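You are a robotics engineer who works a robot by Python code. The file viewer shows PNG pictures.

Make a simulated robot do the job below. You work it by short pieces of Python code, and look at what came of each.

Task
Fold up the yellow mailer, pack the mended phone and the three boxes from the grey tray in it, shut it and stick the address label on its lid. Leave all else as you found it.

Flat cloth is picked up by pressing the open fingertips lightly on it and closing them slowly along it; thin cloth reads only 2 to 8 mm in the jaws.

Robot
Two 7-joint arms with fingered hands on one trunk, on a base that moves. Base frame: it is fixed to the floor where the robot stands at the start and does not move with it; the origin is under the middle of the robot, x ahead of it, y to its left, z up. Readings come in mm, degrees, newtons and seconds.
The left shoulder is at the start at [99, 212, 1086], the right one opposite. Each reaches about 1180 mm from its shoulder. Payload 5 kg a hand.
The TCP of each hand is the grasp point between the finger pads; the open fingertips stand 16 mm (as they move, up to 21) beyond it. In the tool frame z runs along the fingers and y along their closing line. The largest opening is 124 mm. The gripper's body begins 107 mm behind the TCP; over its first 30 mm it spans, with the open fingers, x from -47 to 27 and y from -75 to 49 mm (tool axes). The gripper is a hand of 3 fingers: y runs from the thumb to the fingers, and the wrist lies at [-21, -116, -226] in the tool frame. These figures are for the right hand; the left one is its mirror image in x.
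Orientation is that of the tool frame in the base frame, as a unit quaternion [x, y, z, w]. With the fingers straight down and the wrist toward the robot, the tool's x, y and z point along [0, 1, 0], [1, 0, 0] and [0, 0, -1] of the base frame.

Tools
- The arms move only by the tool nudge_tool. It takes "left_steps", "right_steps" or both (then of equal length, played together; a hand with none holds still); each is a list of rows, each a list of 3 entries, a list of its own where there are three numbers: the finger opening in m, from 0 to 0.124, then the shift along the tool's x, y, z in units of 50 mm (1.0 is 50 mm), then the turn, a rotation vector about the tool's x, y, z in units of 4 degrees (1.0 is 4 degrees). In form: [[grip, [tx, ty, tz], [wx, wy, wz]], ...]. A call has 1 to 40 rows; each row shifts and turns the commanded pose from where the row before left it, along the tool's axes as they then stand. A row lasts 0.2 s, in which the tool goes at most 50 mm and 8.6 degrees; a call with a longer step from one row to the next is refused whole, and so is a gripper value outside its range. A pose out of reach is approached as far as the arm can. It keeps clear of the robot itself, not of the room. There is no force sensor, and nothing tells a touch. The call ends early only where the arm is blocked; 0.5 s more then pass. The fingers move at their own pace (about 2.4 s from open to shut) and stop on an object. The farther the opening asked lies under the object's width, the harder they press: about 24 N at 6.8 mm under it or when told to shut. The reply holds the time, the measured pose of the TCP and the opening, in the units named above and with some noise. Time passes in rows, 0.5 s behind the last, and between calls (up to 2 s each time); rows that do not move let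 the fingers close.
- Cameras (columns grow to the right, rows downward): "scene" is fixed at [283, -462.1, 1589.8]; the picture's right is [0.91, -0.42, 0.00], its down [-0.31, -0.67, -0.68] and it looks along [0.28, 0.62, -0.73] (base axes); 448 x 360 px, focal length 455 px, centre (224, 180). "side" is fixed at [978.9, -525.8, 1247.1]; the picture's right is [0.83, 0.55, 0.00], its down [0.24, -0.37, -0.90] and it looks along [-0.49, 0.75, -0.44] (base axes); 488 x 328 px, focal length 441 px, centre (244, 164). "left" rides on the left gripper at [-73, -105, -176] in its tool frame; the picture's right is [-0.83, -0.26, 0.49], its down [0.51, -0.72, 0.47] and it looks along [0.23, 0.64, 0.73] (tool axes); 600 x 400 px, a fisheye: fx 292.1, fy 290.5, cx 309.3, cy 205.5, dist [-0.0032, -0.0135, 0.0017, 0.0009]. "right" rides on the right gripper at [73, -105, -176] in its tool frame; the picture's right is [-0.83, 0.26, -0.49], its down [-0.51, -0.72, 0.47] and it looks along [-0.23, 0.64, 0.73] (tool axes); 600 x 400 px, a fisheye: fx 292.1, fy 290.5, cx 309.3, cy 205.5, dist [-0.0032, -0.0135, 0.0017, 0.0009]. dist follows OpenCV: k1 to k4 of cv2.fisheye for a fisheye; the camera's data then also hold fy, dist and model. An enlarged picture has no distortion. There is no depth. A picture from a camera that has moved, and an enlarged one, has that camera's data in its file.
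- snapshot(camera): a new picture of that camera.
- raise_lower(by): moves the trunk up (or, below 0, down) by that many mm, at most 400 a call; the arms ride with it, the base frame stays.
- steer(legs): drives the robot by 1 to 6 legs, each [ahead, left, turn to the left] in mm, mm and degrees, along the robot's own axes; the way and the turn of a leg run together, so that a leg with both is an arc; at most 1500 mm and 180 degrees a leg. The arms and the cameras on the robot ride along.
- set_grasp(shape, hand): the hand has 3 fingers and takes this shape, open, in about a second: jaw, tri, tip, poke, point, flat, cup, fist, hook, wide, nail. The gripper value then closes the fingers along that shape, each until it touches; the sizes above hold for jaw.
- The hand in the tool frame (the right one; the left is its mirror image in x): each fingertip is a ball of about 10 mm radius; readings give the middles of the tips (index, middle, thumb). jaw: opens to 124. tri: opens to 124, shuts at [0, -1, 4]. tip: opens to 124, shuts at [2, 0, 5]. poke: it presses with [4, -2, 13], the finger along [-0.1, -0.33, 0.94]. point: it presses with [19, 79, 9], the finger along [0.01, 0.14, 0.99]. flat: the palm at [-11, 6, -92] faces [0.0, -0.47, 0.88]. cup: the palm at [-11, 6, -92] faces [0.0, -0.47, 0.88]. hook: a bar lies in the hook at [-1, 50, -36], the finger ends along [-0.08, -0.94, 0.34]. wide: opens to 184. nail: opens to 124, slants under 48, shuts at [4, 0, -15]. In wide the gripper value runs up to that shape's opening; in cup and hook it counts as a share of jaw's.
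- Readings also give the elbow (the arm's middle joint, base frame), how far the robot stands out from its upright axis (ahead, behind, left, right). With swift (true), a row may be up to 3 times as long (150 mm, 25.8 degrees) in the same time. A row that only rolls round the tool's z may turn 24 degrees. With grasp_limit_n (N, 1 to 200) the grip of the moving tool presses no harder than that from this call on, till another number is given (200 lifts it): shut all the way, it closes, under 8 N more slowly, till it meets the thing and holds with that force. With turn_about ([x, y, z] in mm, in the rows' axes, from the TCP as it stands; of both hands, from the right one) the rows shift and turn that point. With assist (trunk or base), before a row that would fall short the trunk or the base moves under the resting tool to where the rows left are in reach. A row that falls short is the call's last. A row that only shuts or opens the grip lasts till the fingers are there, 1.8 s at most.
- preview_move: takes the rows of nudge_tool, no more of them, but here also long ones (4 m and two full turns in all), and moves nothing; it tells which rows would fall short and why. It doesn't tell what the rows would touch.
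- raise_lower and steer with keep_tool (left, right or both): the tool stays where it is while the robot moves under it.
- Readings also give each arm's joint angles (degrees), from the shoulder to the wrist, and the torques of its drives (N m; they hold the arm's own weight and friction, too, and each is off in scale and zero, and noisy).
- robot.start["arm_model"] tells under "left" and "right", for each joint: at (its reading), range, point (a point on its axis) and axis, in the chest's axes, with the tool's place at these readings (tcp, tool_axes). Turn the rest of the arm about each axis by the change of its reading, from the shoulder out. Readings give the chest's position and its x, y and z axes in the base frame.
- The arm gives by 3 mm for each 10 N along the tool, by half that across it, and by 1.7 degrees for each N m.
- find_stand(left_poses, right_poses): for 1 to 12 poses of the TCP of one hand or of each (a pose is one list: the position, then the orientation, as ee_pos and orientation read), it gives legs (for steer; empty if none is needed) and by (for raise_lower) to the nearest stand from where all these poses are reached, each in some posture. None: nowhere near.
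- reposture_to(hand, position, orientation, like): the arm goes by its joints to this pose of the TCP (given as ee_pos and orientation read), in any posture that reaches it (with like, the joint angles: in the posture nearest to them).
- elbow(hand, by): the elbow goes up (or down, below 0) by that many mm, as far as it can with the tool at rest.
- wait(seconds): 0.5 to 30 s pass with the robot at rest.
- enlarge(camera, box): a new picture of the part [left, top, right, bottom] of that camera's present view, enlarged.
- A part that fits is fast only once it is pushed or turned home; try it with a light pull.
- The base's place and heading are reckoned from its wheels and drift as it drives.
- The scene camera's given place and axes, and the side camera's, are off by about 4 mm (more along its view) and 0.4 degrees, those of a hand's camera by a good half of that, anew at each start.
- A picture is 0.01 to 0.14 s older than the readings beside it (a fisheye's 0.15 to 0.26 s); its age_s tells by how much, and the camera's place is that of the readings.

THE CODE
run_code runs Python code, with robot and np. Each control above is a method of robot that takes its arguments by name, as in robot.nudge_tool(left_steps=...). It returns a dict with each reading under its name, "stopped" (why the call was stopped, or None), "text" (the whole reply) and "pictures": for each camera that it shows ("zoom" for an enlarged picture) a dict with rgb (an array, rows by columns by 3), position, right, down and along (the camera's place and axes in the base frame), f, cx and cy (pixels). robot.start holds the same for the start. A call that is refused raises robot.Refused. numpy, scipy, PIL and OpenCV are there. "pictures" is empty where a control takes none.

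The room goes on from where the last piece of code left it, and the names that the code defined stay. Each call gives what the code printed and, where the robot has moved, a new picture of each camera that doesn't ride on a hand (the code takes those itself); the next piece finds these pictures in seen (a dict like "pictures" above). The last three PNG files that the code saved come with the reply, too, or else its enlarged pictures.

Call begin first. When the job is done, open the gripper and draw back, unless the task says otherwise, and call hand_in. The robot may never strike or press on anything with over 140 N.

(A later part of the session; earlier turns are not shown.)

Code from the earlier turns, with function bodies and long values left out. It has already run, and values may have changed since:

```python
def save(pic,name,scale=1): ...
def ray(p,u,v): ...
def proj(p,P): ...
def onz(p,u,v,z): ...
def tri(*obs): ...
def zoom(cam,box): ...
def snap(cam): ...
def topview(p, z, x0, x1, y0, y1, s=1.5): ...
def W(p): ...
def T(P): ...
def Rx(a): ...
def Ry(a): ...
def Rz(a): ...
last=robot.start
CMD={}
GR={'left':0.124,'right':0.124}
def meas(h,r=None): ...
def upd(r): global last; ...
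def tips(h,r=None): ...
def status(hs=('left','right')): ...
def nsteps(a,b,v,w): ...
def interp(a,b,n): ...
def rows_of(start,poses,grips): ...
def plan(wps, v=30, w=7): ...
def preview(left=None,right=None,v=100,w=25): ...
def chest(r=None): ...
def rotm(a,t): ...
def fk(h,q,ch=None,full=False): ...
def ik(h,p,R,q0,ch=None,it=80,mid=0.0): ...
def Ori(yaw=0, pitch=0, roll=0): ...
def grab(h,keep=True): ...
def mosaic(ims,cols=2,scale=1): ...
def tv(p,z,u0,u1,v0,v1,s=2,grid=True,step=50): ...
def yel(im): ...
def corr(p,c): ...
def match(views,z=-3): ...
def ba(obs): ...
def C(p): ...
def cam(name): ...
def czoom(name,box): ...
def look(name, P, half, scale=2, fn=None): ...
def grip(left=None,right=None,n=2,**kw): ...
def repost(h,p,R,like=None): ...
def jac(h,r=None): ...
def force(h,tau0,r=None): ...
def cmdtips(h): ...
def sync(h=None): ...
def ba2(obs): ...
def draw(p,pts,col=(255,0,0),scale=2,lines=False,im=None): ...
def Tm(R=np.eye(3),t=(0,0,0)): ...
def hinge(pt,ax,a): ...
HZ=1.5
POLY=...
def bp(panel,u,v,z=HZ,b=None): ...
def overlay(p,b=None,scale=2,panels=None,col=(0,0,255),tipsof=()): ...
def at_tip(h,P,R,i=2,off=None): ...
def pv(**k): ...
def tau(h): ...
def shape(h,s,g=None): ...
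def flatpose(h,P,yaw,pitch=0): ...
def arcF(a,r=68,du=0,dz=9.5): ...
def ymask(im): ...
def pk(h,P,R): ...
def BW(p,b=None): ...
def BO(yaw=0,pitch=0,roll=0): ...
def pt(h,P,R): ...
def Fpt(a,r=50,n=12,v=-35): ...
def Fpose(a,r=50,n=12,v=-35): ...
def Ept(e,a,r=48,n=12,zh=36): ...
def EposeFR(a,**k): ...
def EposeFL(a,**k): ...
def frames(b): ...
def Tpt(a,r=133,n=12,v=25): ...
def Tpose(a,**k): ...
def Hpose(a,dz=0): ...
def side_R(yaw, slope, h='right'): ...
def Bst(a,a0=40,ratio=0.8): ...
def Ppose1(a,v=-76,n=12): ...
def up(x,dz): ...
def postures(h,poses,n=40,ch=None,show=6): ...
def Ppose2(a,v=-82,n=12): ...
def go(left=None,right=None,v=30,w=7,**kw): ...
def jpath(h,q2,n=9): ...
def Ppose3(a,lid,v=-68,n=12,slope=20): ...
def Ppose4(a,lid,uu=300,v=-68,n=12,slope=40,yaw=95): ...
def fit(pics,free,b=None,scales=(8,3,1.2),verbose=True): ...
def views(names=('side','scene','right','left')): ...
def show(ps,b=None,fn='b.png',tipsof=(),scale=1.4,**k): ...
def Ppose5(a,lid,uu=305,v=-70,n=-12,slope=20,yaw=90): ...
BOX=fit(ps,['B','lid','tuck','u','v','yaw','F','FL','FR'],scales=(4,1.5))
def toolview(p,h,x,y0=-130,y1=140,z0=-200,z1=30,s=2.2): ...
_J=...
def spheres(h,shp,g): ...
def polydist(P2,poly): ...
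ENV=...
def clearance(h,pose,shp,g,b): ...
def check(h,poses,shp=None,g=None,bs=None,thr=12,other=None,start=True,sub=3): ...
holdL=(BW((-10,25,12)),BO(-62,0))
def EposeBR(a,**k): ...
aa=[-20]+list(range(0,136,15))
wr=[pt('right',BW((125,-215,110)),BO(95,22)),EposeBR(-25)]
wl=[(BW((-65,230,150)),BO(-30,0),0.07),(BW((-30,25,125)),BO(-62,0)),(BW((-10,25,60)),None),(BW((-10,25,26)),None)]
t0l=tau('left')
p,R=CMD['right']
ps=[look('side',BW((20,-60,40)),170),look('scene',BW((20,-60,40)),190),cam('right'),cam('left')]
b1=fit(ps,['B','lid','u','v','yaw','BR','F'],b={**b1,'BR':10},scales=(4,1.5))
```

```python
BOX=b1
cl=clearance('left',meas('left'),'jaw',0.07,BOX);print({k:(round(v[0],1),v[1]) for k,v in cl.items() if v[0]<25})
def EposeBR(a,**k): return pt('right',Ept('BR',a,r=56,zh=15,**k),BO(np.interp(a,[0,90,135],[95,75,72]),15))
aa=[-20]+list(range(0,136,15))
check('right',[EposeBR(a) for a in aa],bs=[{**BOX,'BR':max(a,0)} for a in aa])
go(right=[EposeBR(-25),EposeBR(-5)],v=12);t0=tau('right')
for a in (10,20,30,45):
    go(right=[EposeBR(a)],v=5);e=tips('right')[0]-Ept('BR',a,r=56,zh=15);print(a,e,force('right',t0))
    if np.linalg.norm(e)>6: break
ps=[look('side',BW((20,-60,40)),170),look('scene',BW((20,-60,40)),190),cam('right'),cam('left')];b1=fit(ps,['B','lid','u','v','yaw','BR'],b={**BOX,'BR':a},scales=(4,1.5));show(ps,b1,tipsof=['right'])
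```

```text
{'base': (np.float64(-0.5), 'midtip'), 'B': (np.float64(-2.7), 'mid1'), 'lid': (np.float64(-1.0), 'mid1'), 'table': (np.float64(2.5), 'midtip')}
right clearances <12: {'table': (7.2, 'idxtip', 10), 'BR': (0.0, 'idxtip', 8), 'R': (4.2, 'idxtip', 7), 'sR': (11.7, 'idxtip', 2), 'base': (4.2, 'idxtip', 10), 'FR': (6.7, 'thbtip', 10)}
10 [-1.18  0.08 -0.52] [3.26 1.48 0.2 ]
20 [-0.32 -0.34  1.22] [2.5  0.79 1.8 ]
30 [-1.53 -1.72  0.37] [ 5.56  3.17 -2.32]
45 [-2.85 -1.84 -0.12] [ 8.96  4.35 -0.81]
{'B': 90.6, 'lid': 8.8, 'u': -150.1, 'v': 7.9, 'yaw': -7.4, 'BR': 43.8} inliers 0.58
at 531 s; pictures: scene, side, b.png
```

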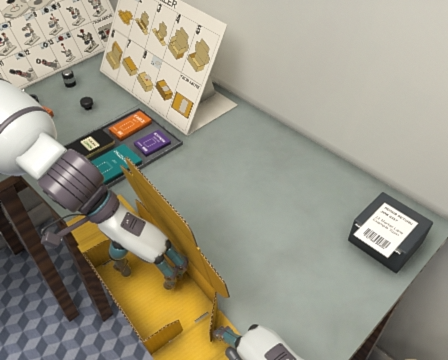

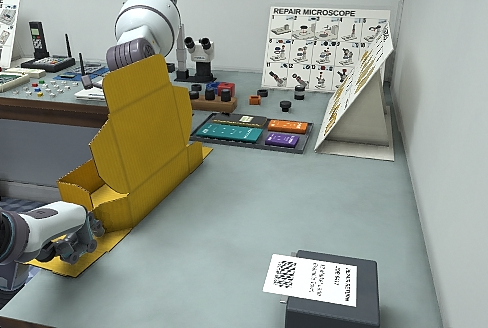

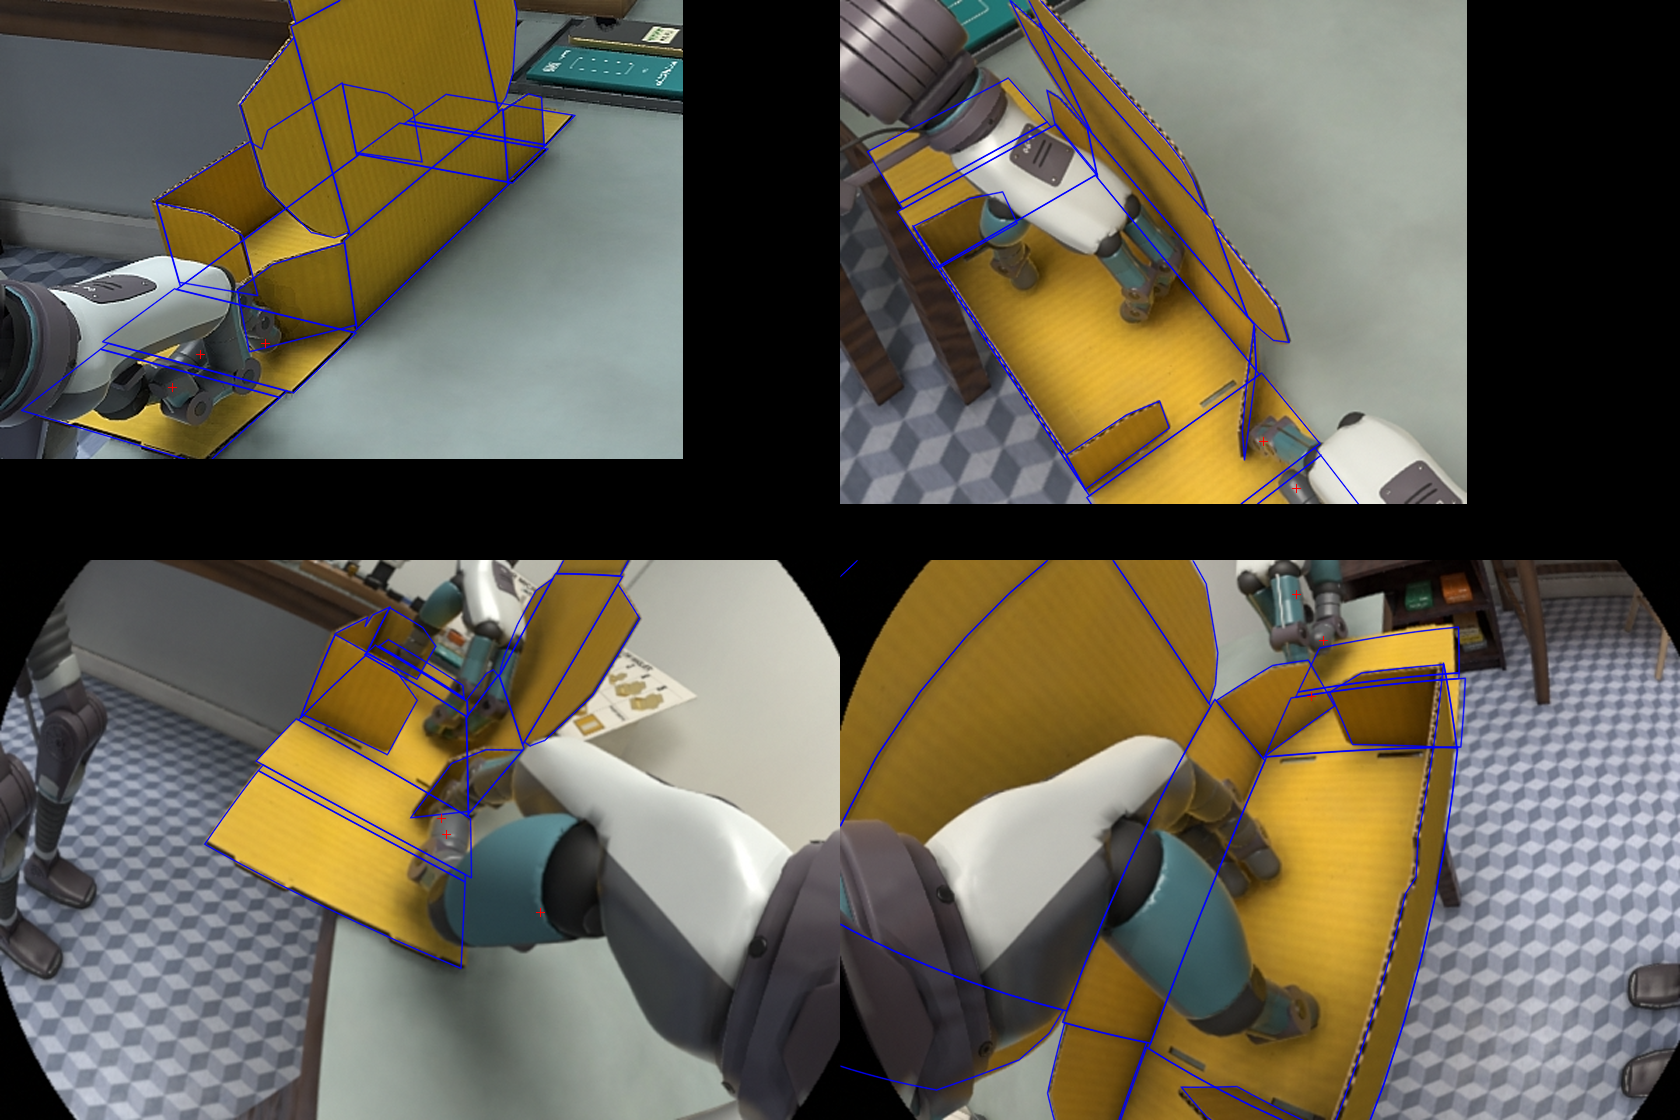

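```python
BOX={**b1,'BR':0}
def EposeBR(a,r=53): return pt('right',Ept('BR',a,r=r,zh=17),BO(np.interp(a,[0,90,135],[95,76,74]),15))
for aa in ((55,65,75),(85,95,105),(115,125,132,137)):
    go(right=[EposeBR(a) for a in aa],v=6);e=tips('right')[0]-Ept('BR',aa[-1],r=53,zh=17);print(aa[-1],e)
    if np.linalg.norm(e)>6: break
ps=[look('side',BW((20,-60,40)),170),look('scene',BW((20,-60,40)),190),cam('right'),cam('left')];b1=fit(ps,['B','lid','u','v','yaw'],b={**BOX,'BR':aa[-1]},scales=(4,1.5));show(ps,b1,'a.png',tipsof=['right'],scale=1.2)
go(right=[EposeBR(a) for a in (125,110,95,80,65)]+[pt('right',BW((20,-210,70)),BO(80,15))],v=10)
ps=[look('side',BW((20,-60,40)),170),look('scene',BW((20,-60,40)),190),cam('right'),cam('left')];b2=fit(ps,['B','lid','u','v','yaw'],b={**BOX,'BR':90},scales=(4,1.5));show(ps,b2,tipsof=['right'])
```

```text
75 [-2.19 -0.95 -0.07]
105 [-2.98 -1.47 -0.61]
137 [-2.17  0.54  0.41]
{'B': 90.8, 'lid': 8.5, 'u': -149.5, 'v': 6.9, 'yaw': -6.9} inliers 0.5
{'B': 90.0, 'lid': 9.2, 'u': -150.0, 'v': 6.9, 'yaw': -7.3} inliers 0.59
at 540 s; pictures: scene, side, a.png, b.png
```

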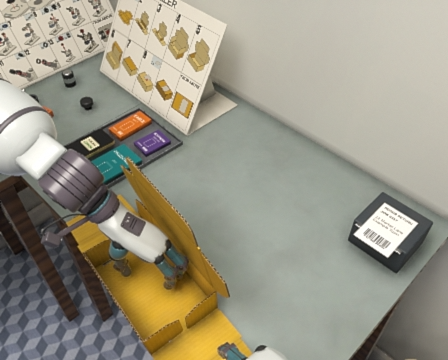

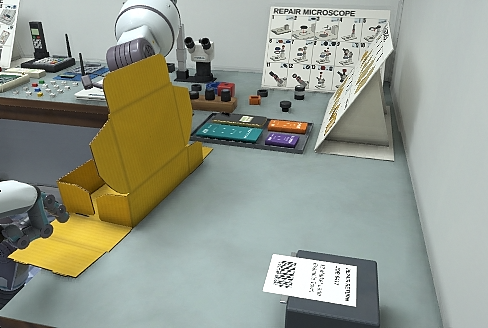

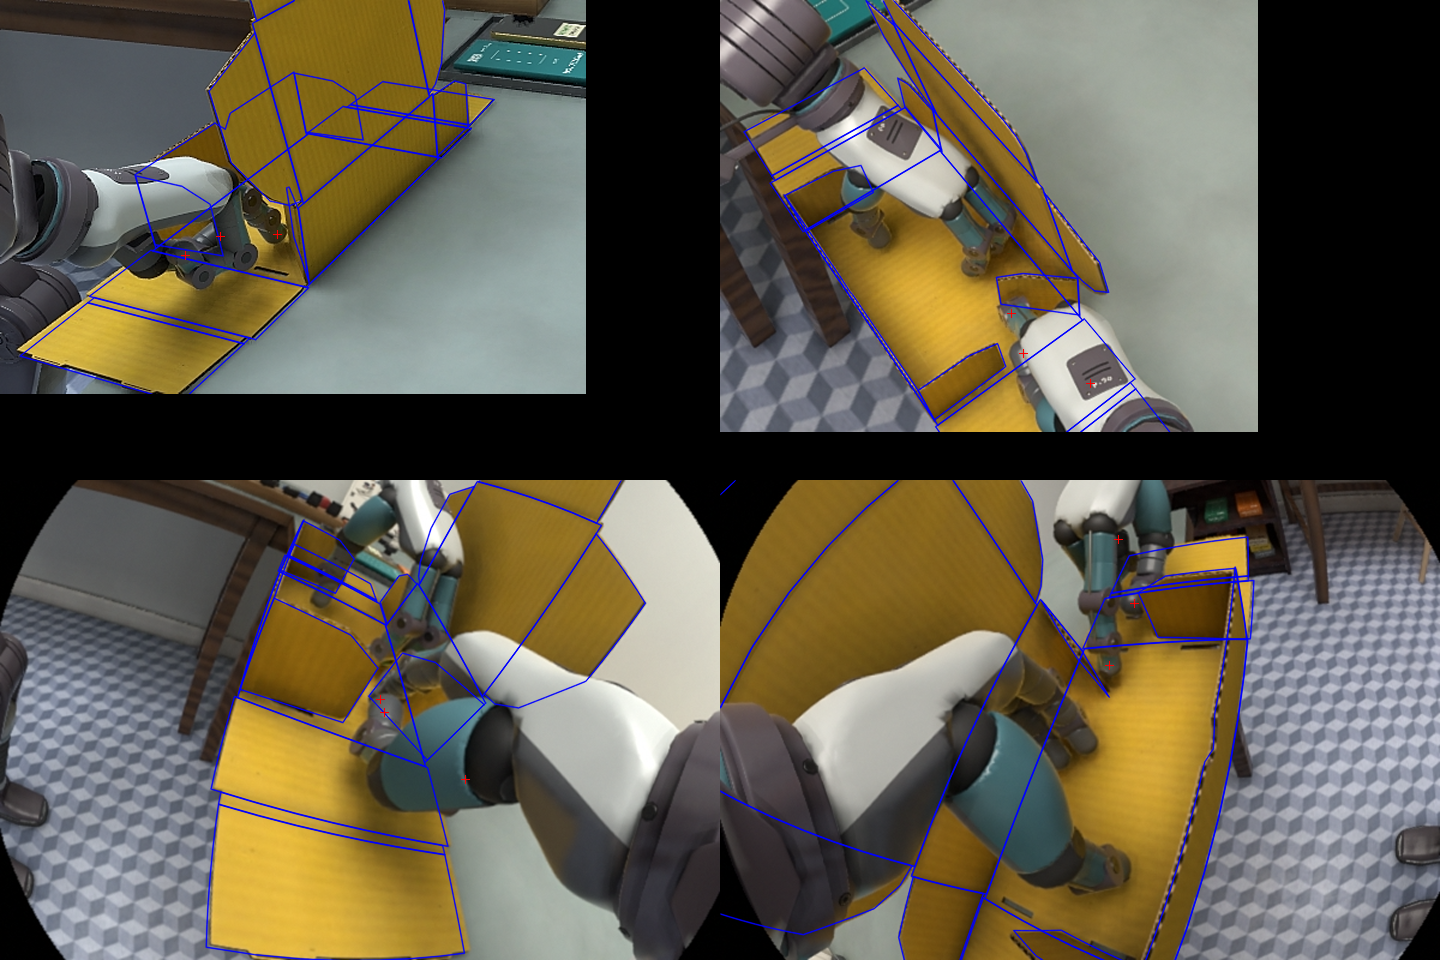

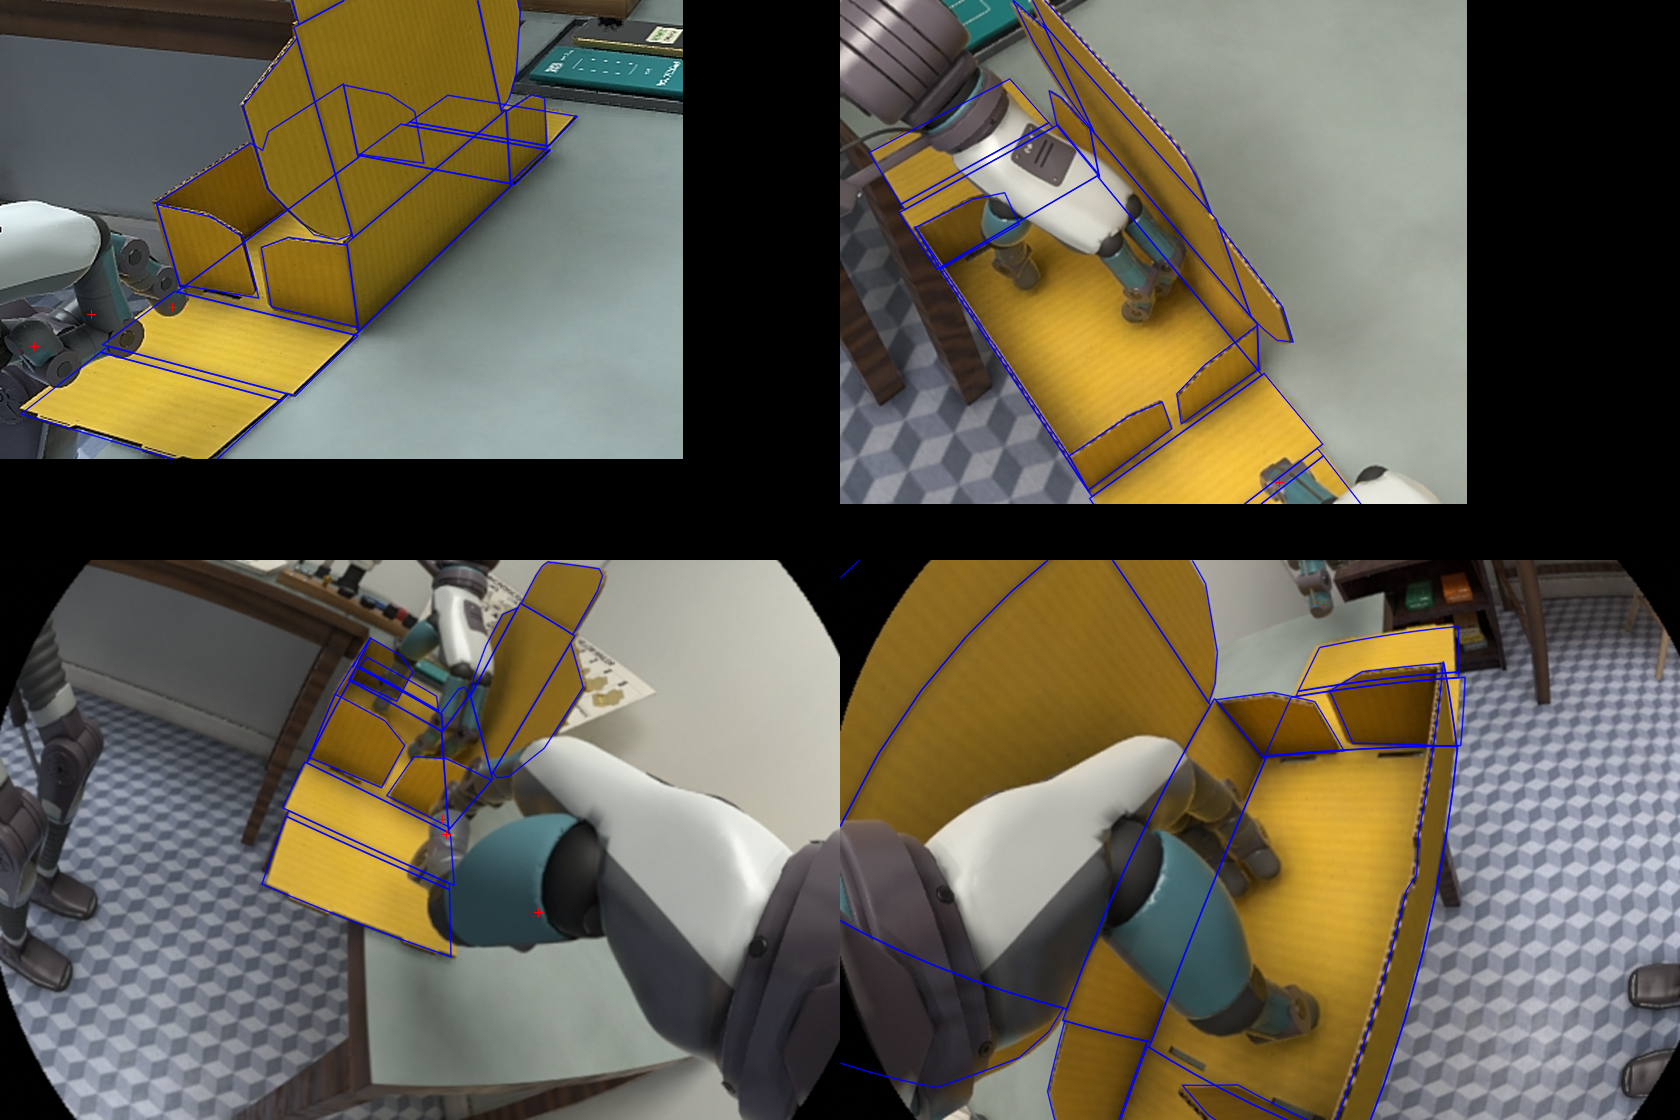

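```python
BOX=b2
def Spt(s,a,u=-52,r=52,n=12):
    return bp(s,u,(116+r)*(1 if s=='L' else -1),HZ-n,{**BOX,s:a})
def SposeR(a,**k): return pt('right',Spt('R',a,**k),Ori(np.interp(a,[0,90],[5,15]),np.interp(a,[0,90],[62,55])))
aa=list(range(0,89,8))
wr=[pt('right',(-230,-260,90),Ori(45,30)),pt('right',(-300,-190,50),Ori(15,55)),pt('right',(-290,-155,-35),Ori(5,62)),up(SposeR(0),-22)]
check('right',wr);check('right',[SposeR(a) for a in aa],bs=[{**BOX,'R':a} for a in aa]);print(Spt('R',0))
pv(right=wr+[SposeR(a) for a in aa[::2]]);status(['right'])
sol=postures('right',wr+[SposeR(a) for a in aa[::4]],n=10)
```

```text
right clearances <12: {}
right clearances <12: {'R': (-8.2, 'idx2', 0), 'sR': (-2.5, 'idx2', 2), 'iR': (2.9, 'idx2', 3), 'FR': (6.3, 'idxtip', 11)}
[-222.93 -153.13  -10.5 ]
right hand would fall short: row 6 (row 6: the arm would meet the robot's body; short by 8.0 mm and 1.0 degrees; another posture of the arm reaches the last pose; with assist the robot looks for a place from which the rows are in reach)
right pos [-163.41 -280.13   49.1 ] err [-2.18 -0.49 -0.97] rerr [-0.04  0.04 -0.07] grip 118.9 point
   joints [45.3, 76.3, -48.1, 110.6, 120.1, -40.5, -71.5] elbow [-563. -641.  388.]
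margin 21 [ 21.  97. -54. 123.  58.  25.   0.] [  2.  54. -46. 120.  82.  52. -55.] elbow [-618. -662.  532.] [-720. -557.  216.]
margin 21 [ 52.  95. -82. 123.  51.  22.   5.] [  7.  57. -52. 120.  84.  56. -55.] elbow [-640. -663.  516.] [-694. -568.  224.]
margin 17 [-25.  53.  21. 123. -66.  31. 109.] [-19.  13.  -2. 120.  -6.  17.  14.] elbow [-821. -573.  293.] [-921. -290.  132.]
at 540 s; pictures: scene, side
```

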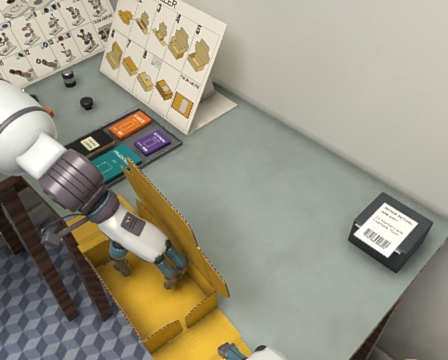

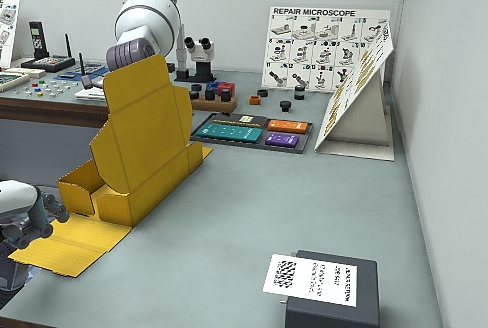

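```python
def SposeR(a,u=-48,r=100): return pt('right',Spt('R',a,u=u,r=r),Ori(55,np.interp(a,[0,90],[58,45])))
wr=[pt('right',(-200,-300,80),Ori(70,30)),pt('right',(-270,-310,30),Ori(60,50)),pt('right',(-270,-290,-40),Ori(55,58)),up(SposeR(0),-28)]
check('right',wr);check('right',[SposeR(a) for a in aa],bs=[{**BOX,'R':a} for a in aa]);print(Spt('R',0,u=-48,r=100))
pv(right=wr+[SposeR(a) for a in aa[::2]])
```

```text
right clearances <12: {'iR': (9.9, 'idx1', 3)}
right clearances <12: {'iR': (-12.8, 'idx1', 0)}
[-225.06 -201.25  -10.5 ]
every row is in reach
at 540 s; pictures: scene, side
```

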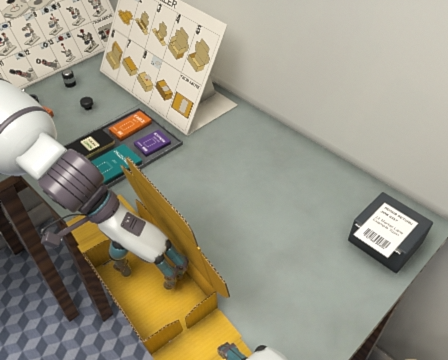

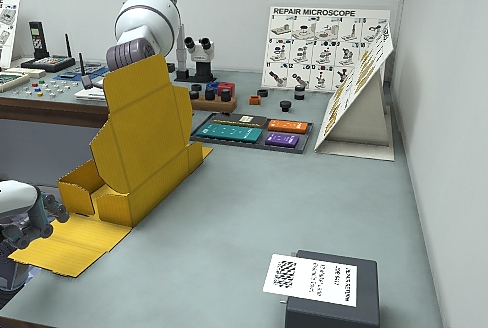

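```python
p,R=CMD['left'];sh=Rz(BOX['yaw'])@np.array([8.,6,0])
go(left=[(p+[0,0,4],R),(p+sh+[0,0,4],R),(p+sh+[0,0,-1],R)],v=3);print(force('left',t0l))
ps=[look('side',BW((40,-60,100)),200),look('scene',BW((20,-60,40)),190),cam('right'),cam('left')];b2=fit(ps,['B','lid','u','v','yaw'],b={**BOX,'B':85},scales=(4,1.5));show(ps,b2,tipsof=['right'])
print([np.round(Rz(-b2['yaw'])@(bp('lid',143.5+r,-105,3,b2)-[b2['u'],b2['v'],0]),1) for r in (0,40,75)])
```

```text
[-6.16  2.33 19.71]
{'B': 82.3, 'lid': 8.6, 'u': -150.5, 'v': 6.7, 'yaw': -7.3} inliers 0.57
[array([  81.8, -105. ,   70.3]), array([  81.2, -105. ,  110.3]), array([  80.6, -105. ,  145.3])]
at 542 s; pictures: scene, side, b.png
```

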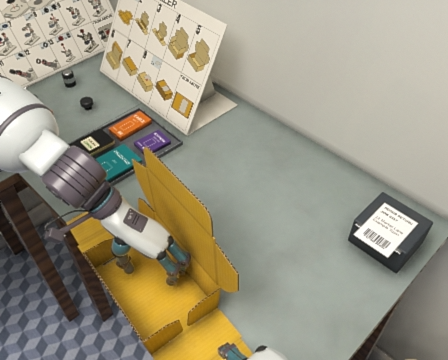

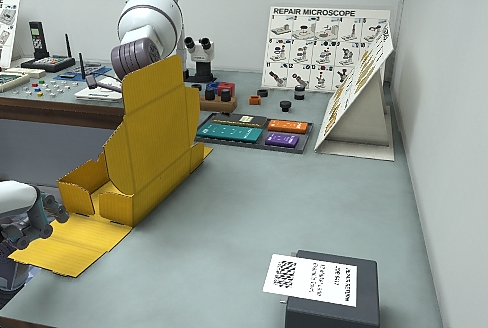

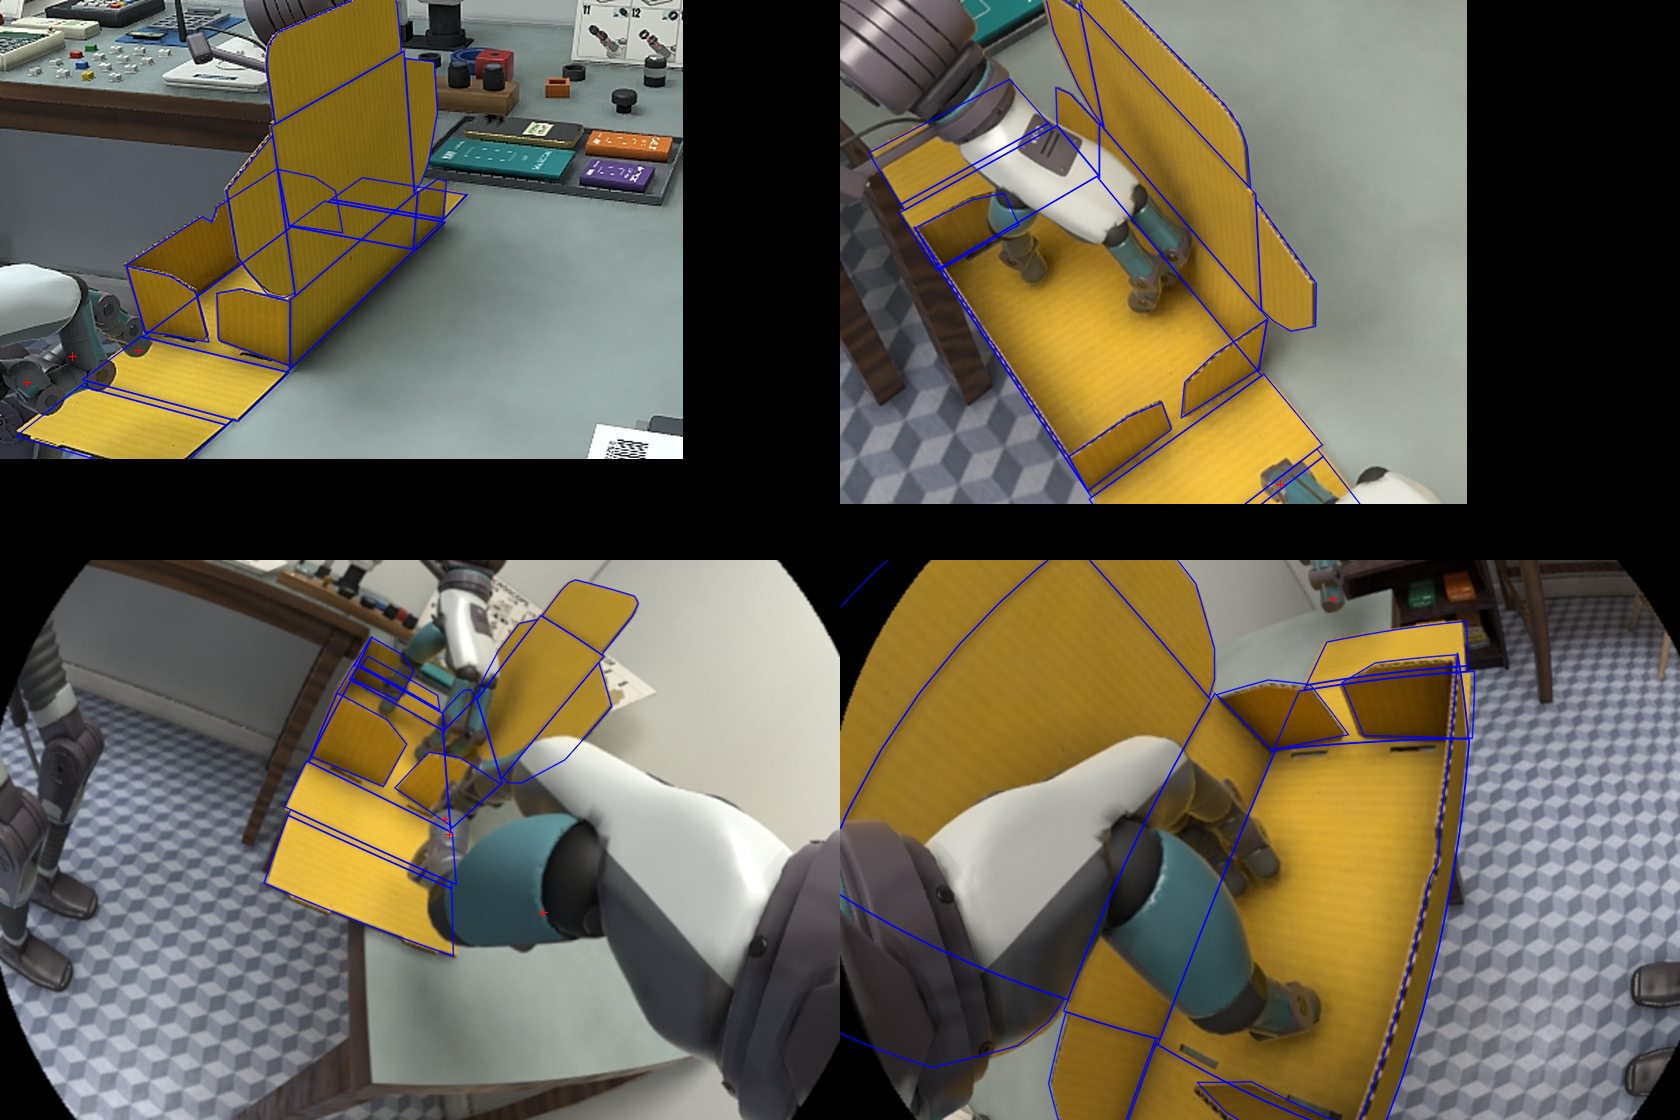

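```python
BOX=b2
go(right=wr,v=20);status(['right'])
go(right=[up(SposeR(0),-12)]+[SposeR(a) for a in range(0,61,6)],v=8)
ps=views();b1=fit(ps,['R','iR','u','v','yaw'],b={**BOX,'R':62},scales=(8,3,1.5));show(ps,b1,tipsof=['right']);status(['right'])
```

```text
right pos [-236.07 -245.54 -102.8 ] err [-3.34  0.15  1.  ] rerr [-0.25 -0.01 -0.08] grip 118.9 point
   joints [0.7, 28.8, 4.1, 89.1, 137.3, -63.5, -116.3] elbow [-764. -414.  106.]
{'R': 58.1, 'iR': 9.2, 'u': -149.7, 'v': 7.4, 'yaw': -7.2} inliers 0.51
right pos [-236.27 -216.11   23.4 ] err [-2.69 -1.83 -0.3 ] rerr [ 0.25  0.11 -0.23] grip 0.0 point
   joints [-7.2, 40.2, 5.1, 113.7, 131.0, -43.2, -98.0] elbow [-788. -495.  173.]
at 552 s; pictures: scene, side, b.png
```

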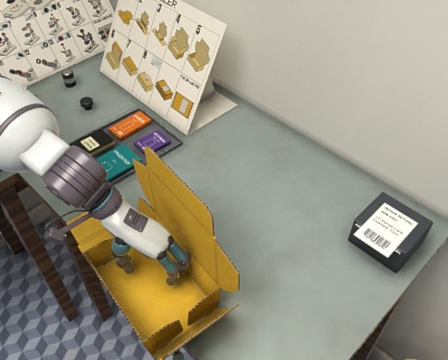

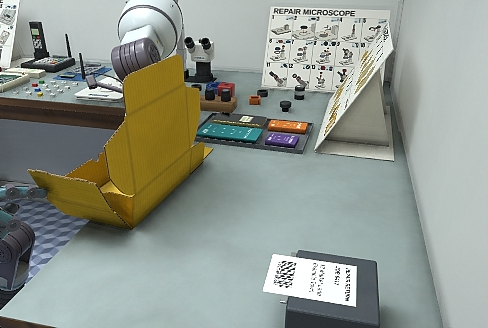

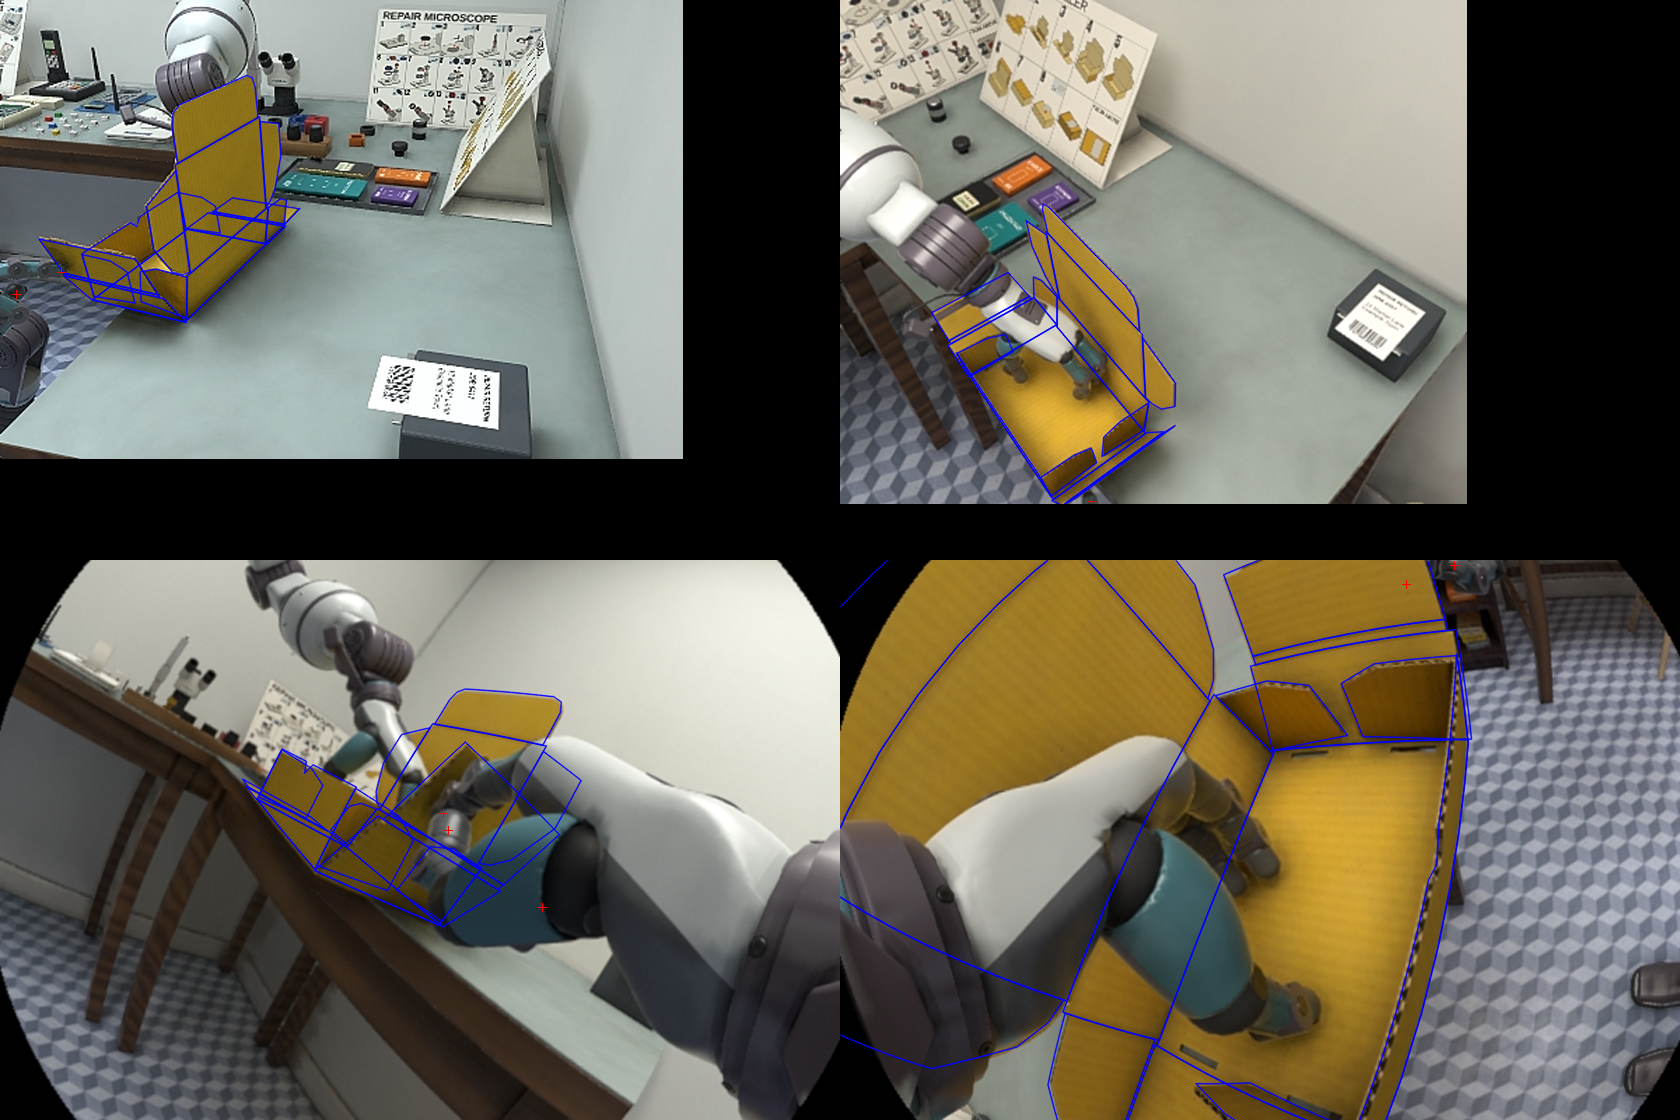

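```python
go(right=[SposeR(a) for a in (66,72,78,84,89,93)],v=7)
ps=views();b1=fit(ps,['R','iR','u','v','yaw'],b={**BOX,'R':88,'iR':10},scales=(5,1.5));show(ps,b1,'a.png',tipsof=['right'],scale=1.2)
go(right=[SposeR(a) for a in (85,75,65,55,45)]+[pt('right',(-235,-270,70),Ori(60,40)),pt('right',(-200,-330,130),Ori(75,35))],v=12)
ps=views();b2=fit(ps,['R','iR','u','v','yaw','B'],b={**BOX,'R':55,'iR':5},scales=(8,3,1.5));show(ps,b2,tipsof=['right']);status(['right'])
```

```text
{'R': 89.6, 'iR': 16.3, 'u': -149.6, 'v': 7.6, 'yaw': -7.1} inliers 0.51
{'R': 54.6, 'iR': 2.8, 'u': -149.9, 'v': 8.2, 'yaw': -7.2, 'B': 82.0} inliers 0.57
right pos [-201.58 -395.85   85.9 ] err [-3.8   0.04  0.07] rerr [ 0.13 -0.26 -0.04] grip 0.0 point
   joints [4.5, 62.5, 6.7, 96.8, 136.2, -70.2, -93.5] elbow [-671. -611.  288.]
at 561 s; pictures: scene, side, a.png, b.png
```

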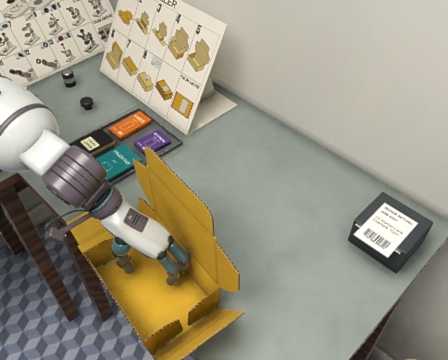

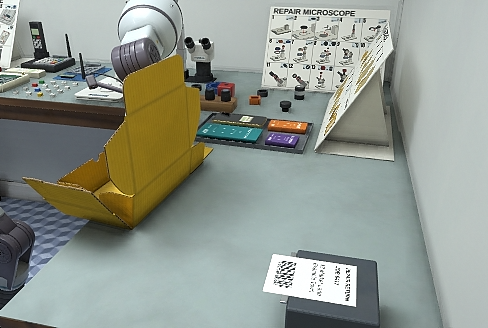

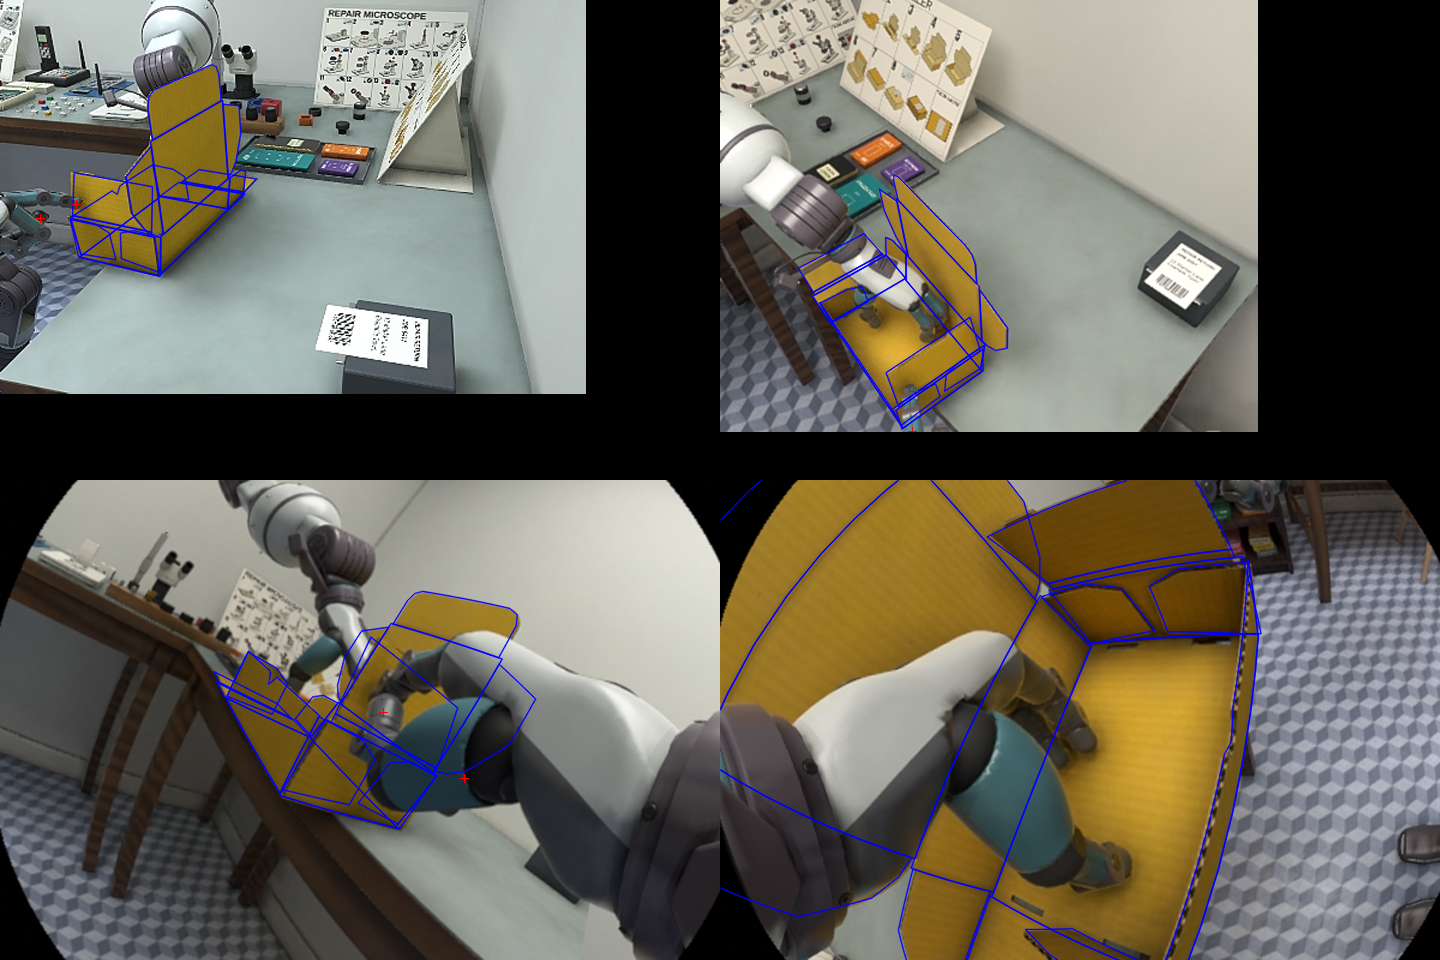

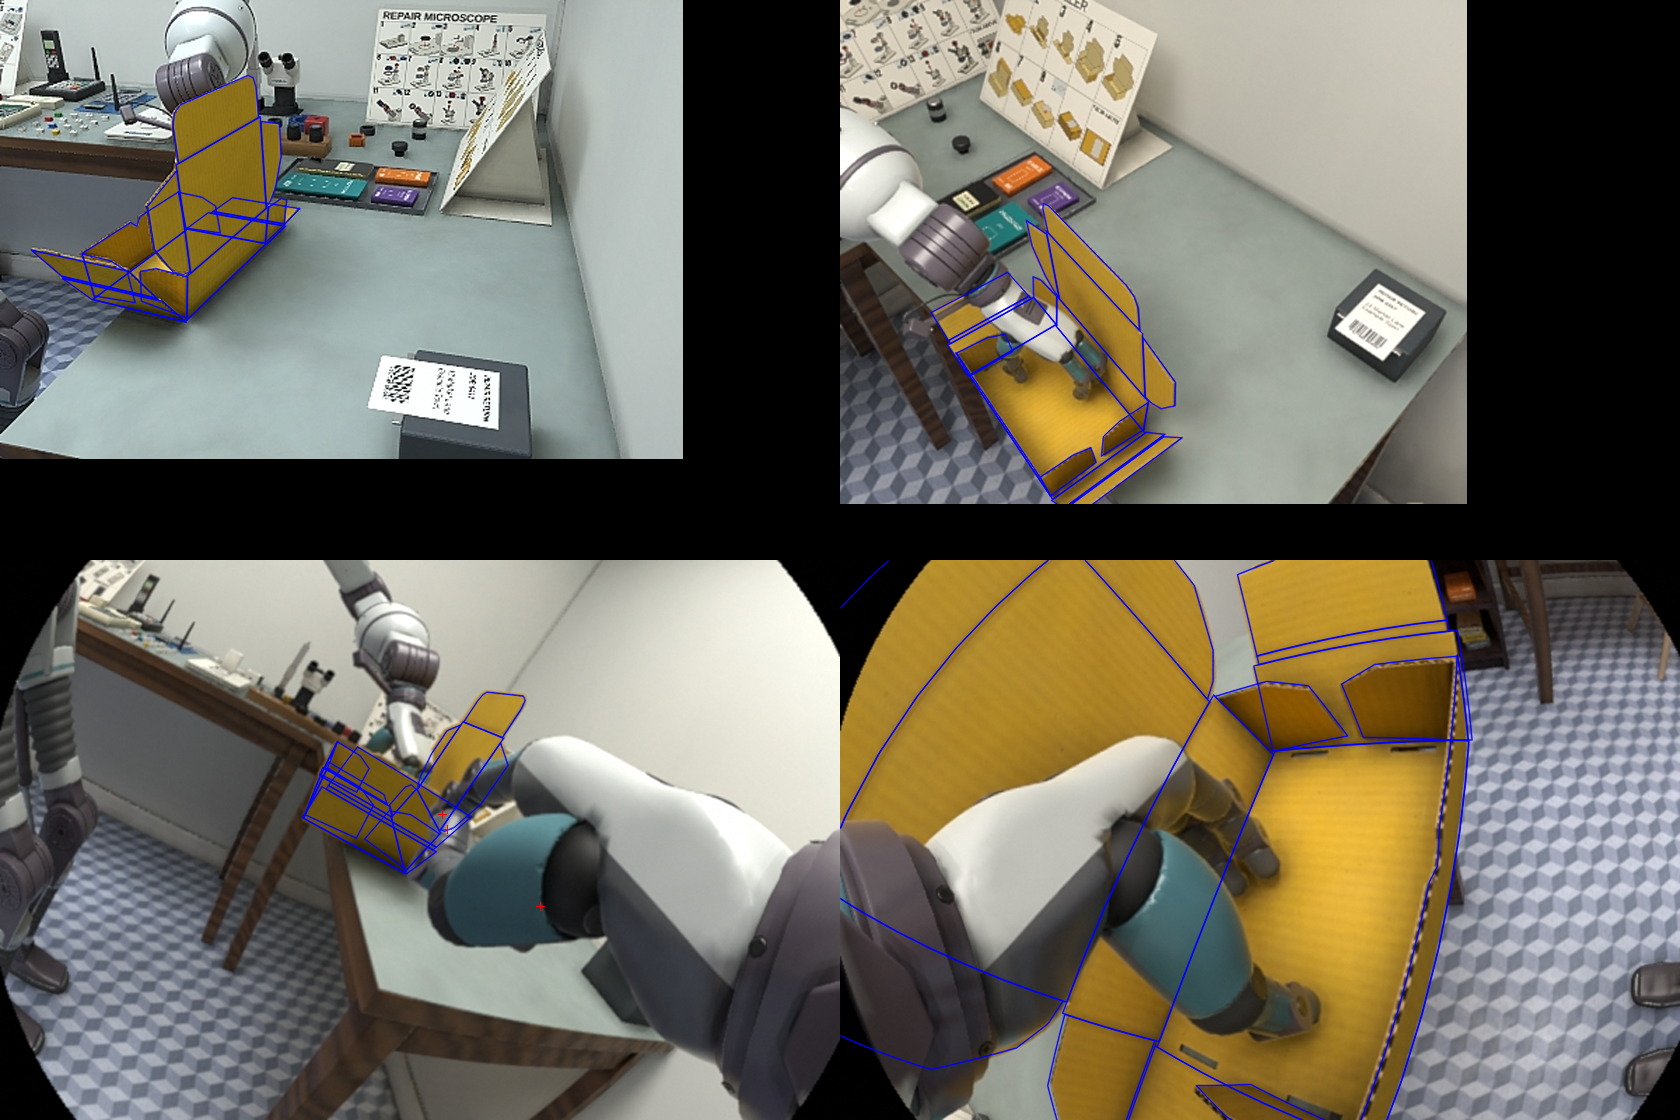

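```python
BOX=b2
shape('right','jaw',0.07)
def roll_pose(s,a,th,u=-5,pmax=52,gfix=70):
    sg=1 if s=='L' else -1;b={**BOX,'u':0,'v':0,'yaw':0,s:a,'i'+s:th}
    r=np.interp(th,[0,120,180],[50,48,42]);Bp=bp('i'+s,u,sg*(192+r),HZ-11.5,b)
    zA=np.interp(th,[90,180],[38,28]);A=bp(s,u,sg*(116+zA-1.5),HZ-11.5,b)
    d=Bp-A;pit=np.degrees(np.arctan2(d[2],-sg*d[1]));g=np.linalg.norm(d)-20
    if pit>pmax: pit=pmax;g=gfix if pit is None else min(gfix,g+ (np.degrees(np.arctan2(d[2],-sg*d[1]))-pmax)*0.0)
    R=BO(-sg*90,pit);h='left' if s=='L' else 'right'
    # fingers' tip centre in tool frame
    off=np.array([0,g/2+10,5.])
    return (BW(Bp)-R@off,R,g/1000),{**BOX,s:a,'i'+s:th}
st=[(55,4),(62,5),(70,7),(78,9),(85,12),(90,15)]+[(90,t) for t in range(25,181,10)]+[(90,180)]
RP=[roll_pose('R',a,t) for a,t in st]
for (a,t),(x,b) in zip(st,RP): print(a,t,x[0].round(),round(np.degrees(np.arccos(-x[1][2,2]))),round(x[2]*1000))
pl,Rl=CMD['left'];shl=Rz(BOX['yaw'])@np.array([0.,18,0])
check('right',[x for x,b in RP],bs=[b for x,b in RP],other=((pl+shl,Rl),'jaw',0.07))
check('left',[(pl+shl,Rl)]*len(RP),bs=[b for x,b in RP])
x0=RP[0][0];pre=(x0[0]+Rz(BOX['yaw'])@np.array([0,-35.,-8]),x0[1],0.07)
wr=[(pre[0]+[0,-40,30],pre[1]),pre];check('right',wr)
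pv(right=wr+[x for x,b in RP[::2]])
```

```text
right jaw 69.4 [[8.9, 43.9, 4.8], [-15.3, 44.0, 5.6], [0.0, -46.3, 3.9]]
55 4 [-183. -216.   68.] 52 70
62 5 [-182. -203.   78.] 52 70
70 7 [-179. -185.   87.] 52 70
78 9 [-177. -167.   93.] 52 70
85 12 [-175. -149.   96.] 52 70
90 15 [-173. -135.   96.] 52 70
90 25 [-172. -126.   95.] 52 70
90 35 [-171. -117.   92.] 52 70
90 45 [-170. -109.   88.] 52 70
90 55 [-169. -101.   82.] 52 70
90 65 [-168.  -94.   76.] 52 68
90 75 [-168.  -92.   72.] 46 66
90 85 [-167.  -89.   69.] 40 63
90 95 [-167.  -88.   64.] 34 60
90 105 [-167.  -87.   59.] 29 56
90 115 [-167.  -87.   54.] 24 52
90 125 [-167.  -88.   50.] 19 47
90 135 [-167.  -90.   46.] 15 41
90 145 [-168.  -92.   42.] 11 35
90 155 [-168.  -95.   39.] 7 28
90 165 [-168.  -98.   36.] 4 21
90 175 [-169. -101.   34.] 2 14
90 180 [-169. -103.   33.] 1 10
right clearances <12: {'iR': (-8.1, 'mid2', 0), 'FR': (3.9, 'thbtip', 22), 'R': (1.0, 'thbtip', 21), 'BR': (3.0, 'midtip', 22), 'sR': (11.2, 'thb2', 22)}
left clearances <12: {'base': (-6.8, 'idxtip', 22), 'B': (-4.3, 'mid1', 22), 'lid': (2.6, 'mid1', 0), 'FL': (11.5, 'thb1', 0), 'table': (-3.8, 'idxtip', 22)}
right clearances <12: {}
every row is in reach
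at 564 s; pictures: scene, side
```

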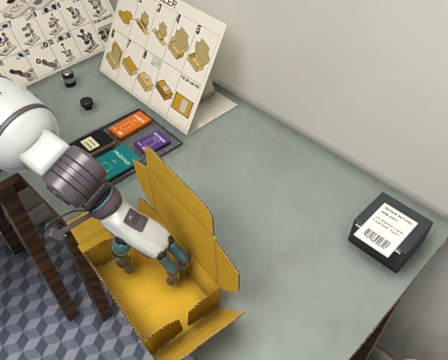

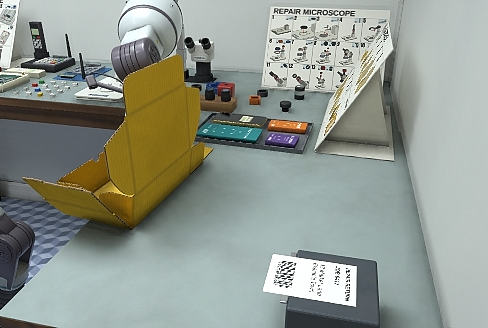

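```python
go(left=[(pl+[0,0,4],Rl),(pl+shl+[0,0,4],Rl),(pl+shl,Rl)],v=4)
ps=views(('side','scene','left'));b2=fit(ps,['u','v','yaw','B'],scales=(3,1.5));BOX=b2
def qgrip(seq,h):
    g=GR[h];out=[]
    for x in seq:
        if abs(x[2]-g)>=0.0032: g=x[2]
        out.append((x[0],x[1],g))
    return out
RP=[roll_pose('R',a,t) for a,t in st]
go(right=wr,v=20)
go(right=qgrip([x for x,b in RP[:9]],'right'),v=6,w=4)
ps=views();b1=fit(ps,['R','iR','u','v','yaw'],b=RP[8][1],scales=(5,1.5));show(ps,b1,'a.png',tipsof=['right'],scale=1.4);status()
```

```text
{'u': -149.6, 'v': 8.4, 'yaw': -7.3, 'B': 82.3} inliers 0.6
{'R': 93.1, 'iR': 40.5, 'u': -149.4, 'v': 8.5, 'yaw': -7.3} inliers 0.51
left pos [-128.97   45.91   18.2 ] err [-0.49 -3.16  7.2 ] rerr [ 0.1   0.13 -0.  ] grip 67.2 jaw
   joints [94.8, 45.4, -103.8, 116.9, 48.3, -38.5, 29.0] elbow [-297.  557.  386.]
right pos [-171.77 -109.92   88.4 ] err [-2.19 -1.65  0.86] rerr [ 0.13 -0.11  0.13] grip 69.9 jaw
   joints [23.4, 43.0, -15.8, 105.6, 129.3, -60.7, -87.7] elbow [-600. -503.  151.]
at 575 s; pictures: scene, side, a.png
```

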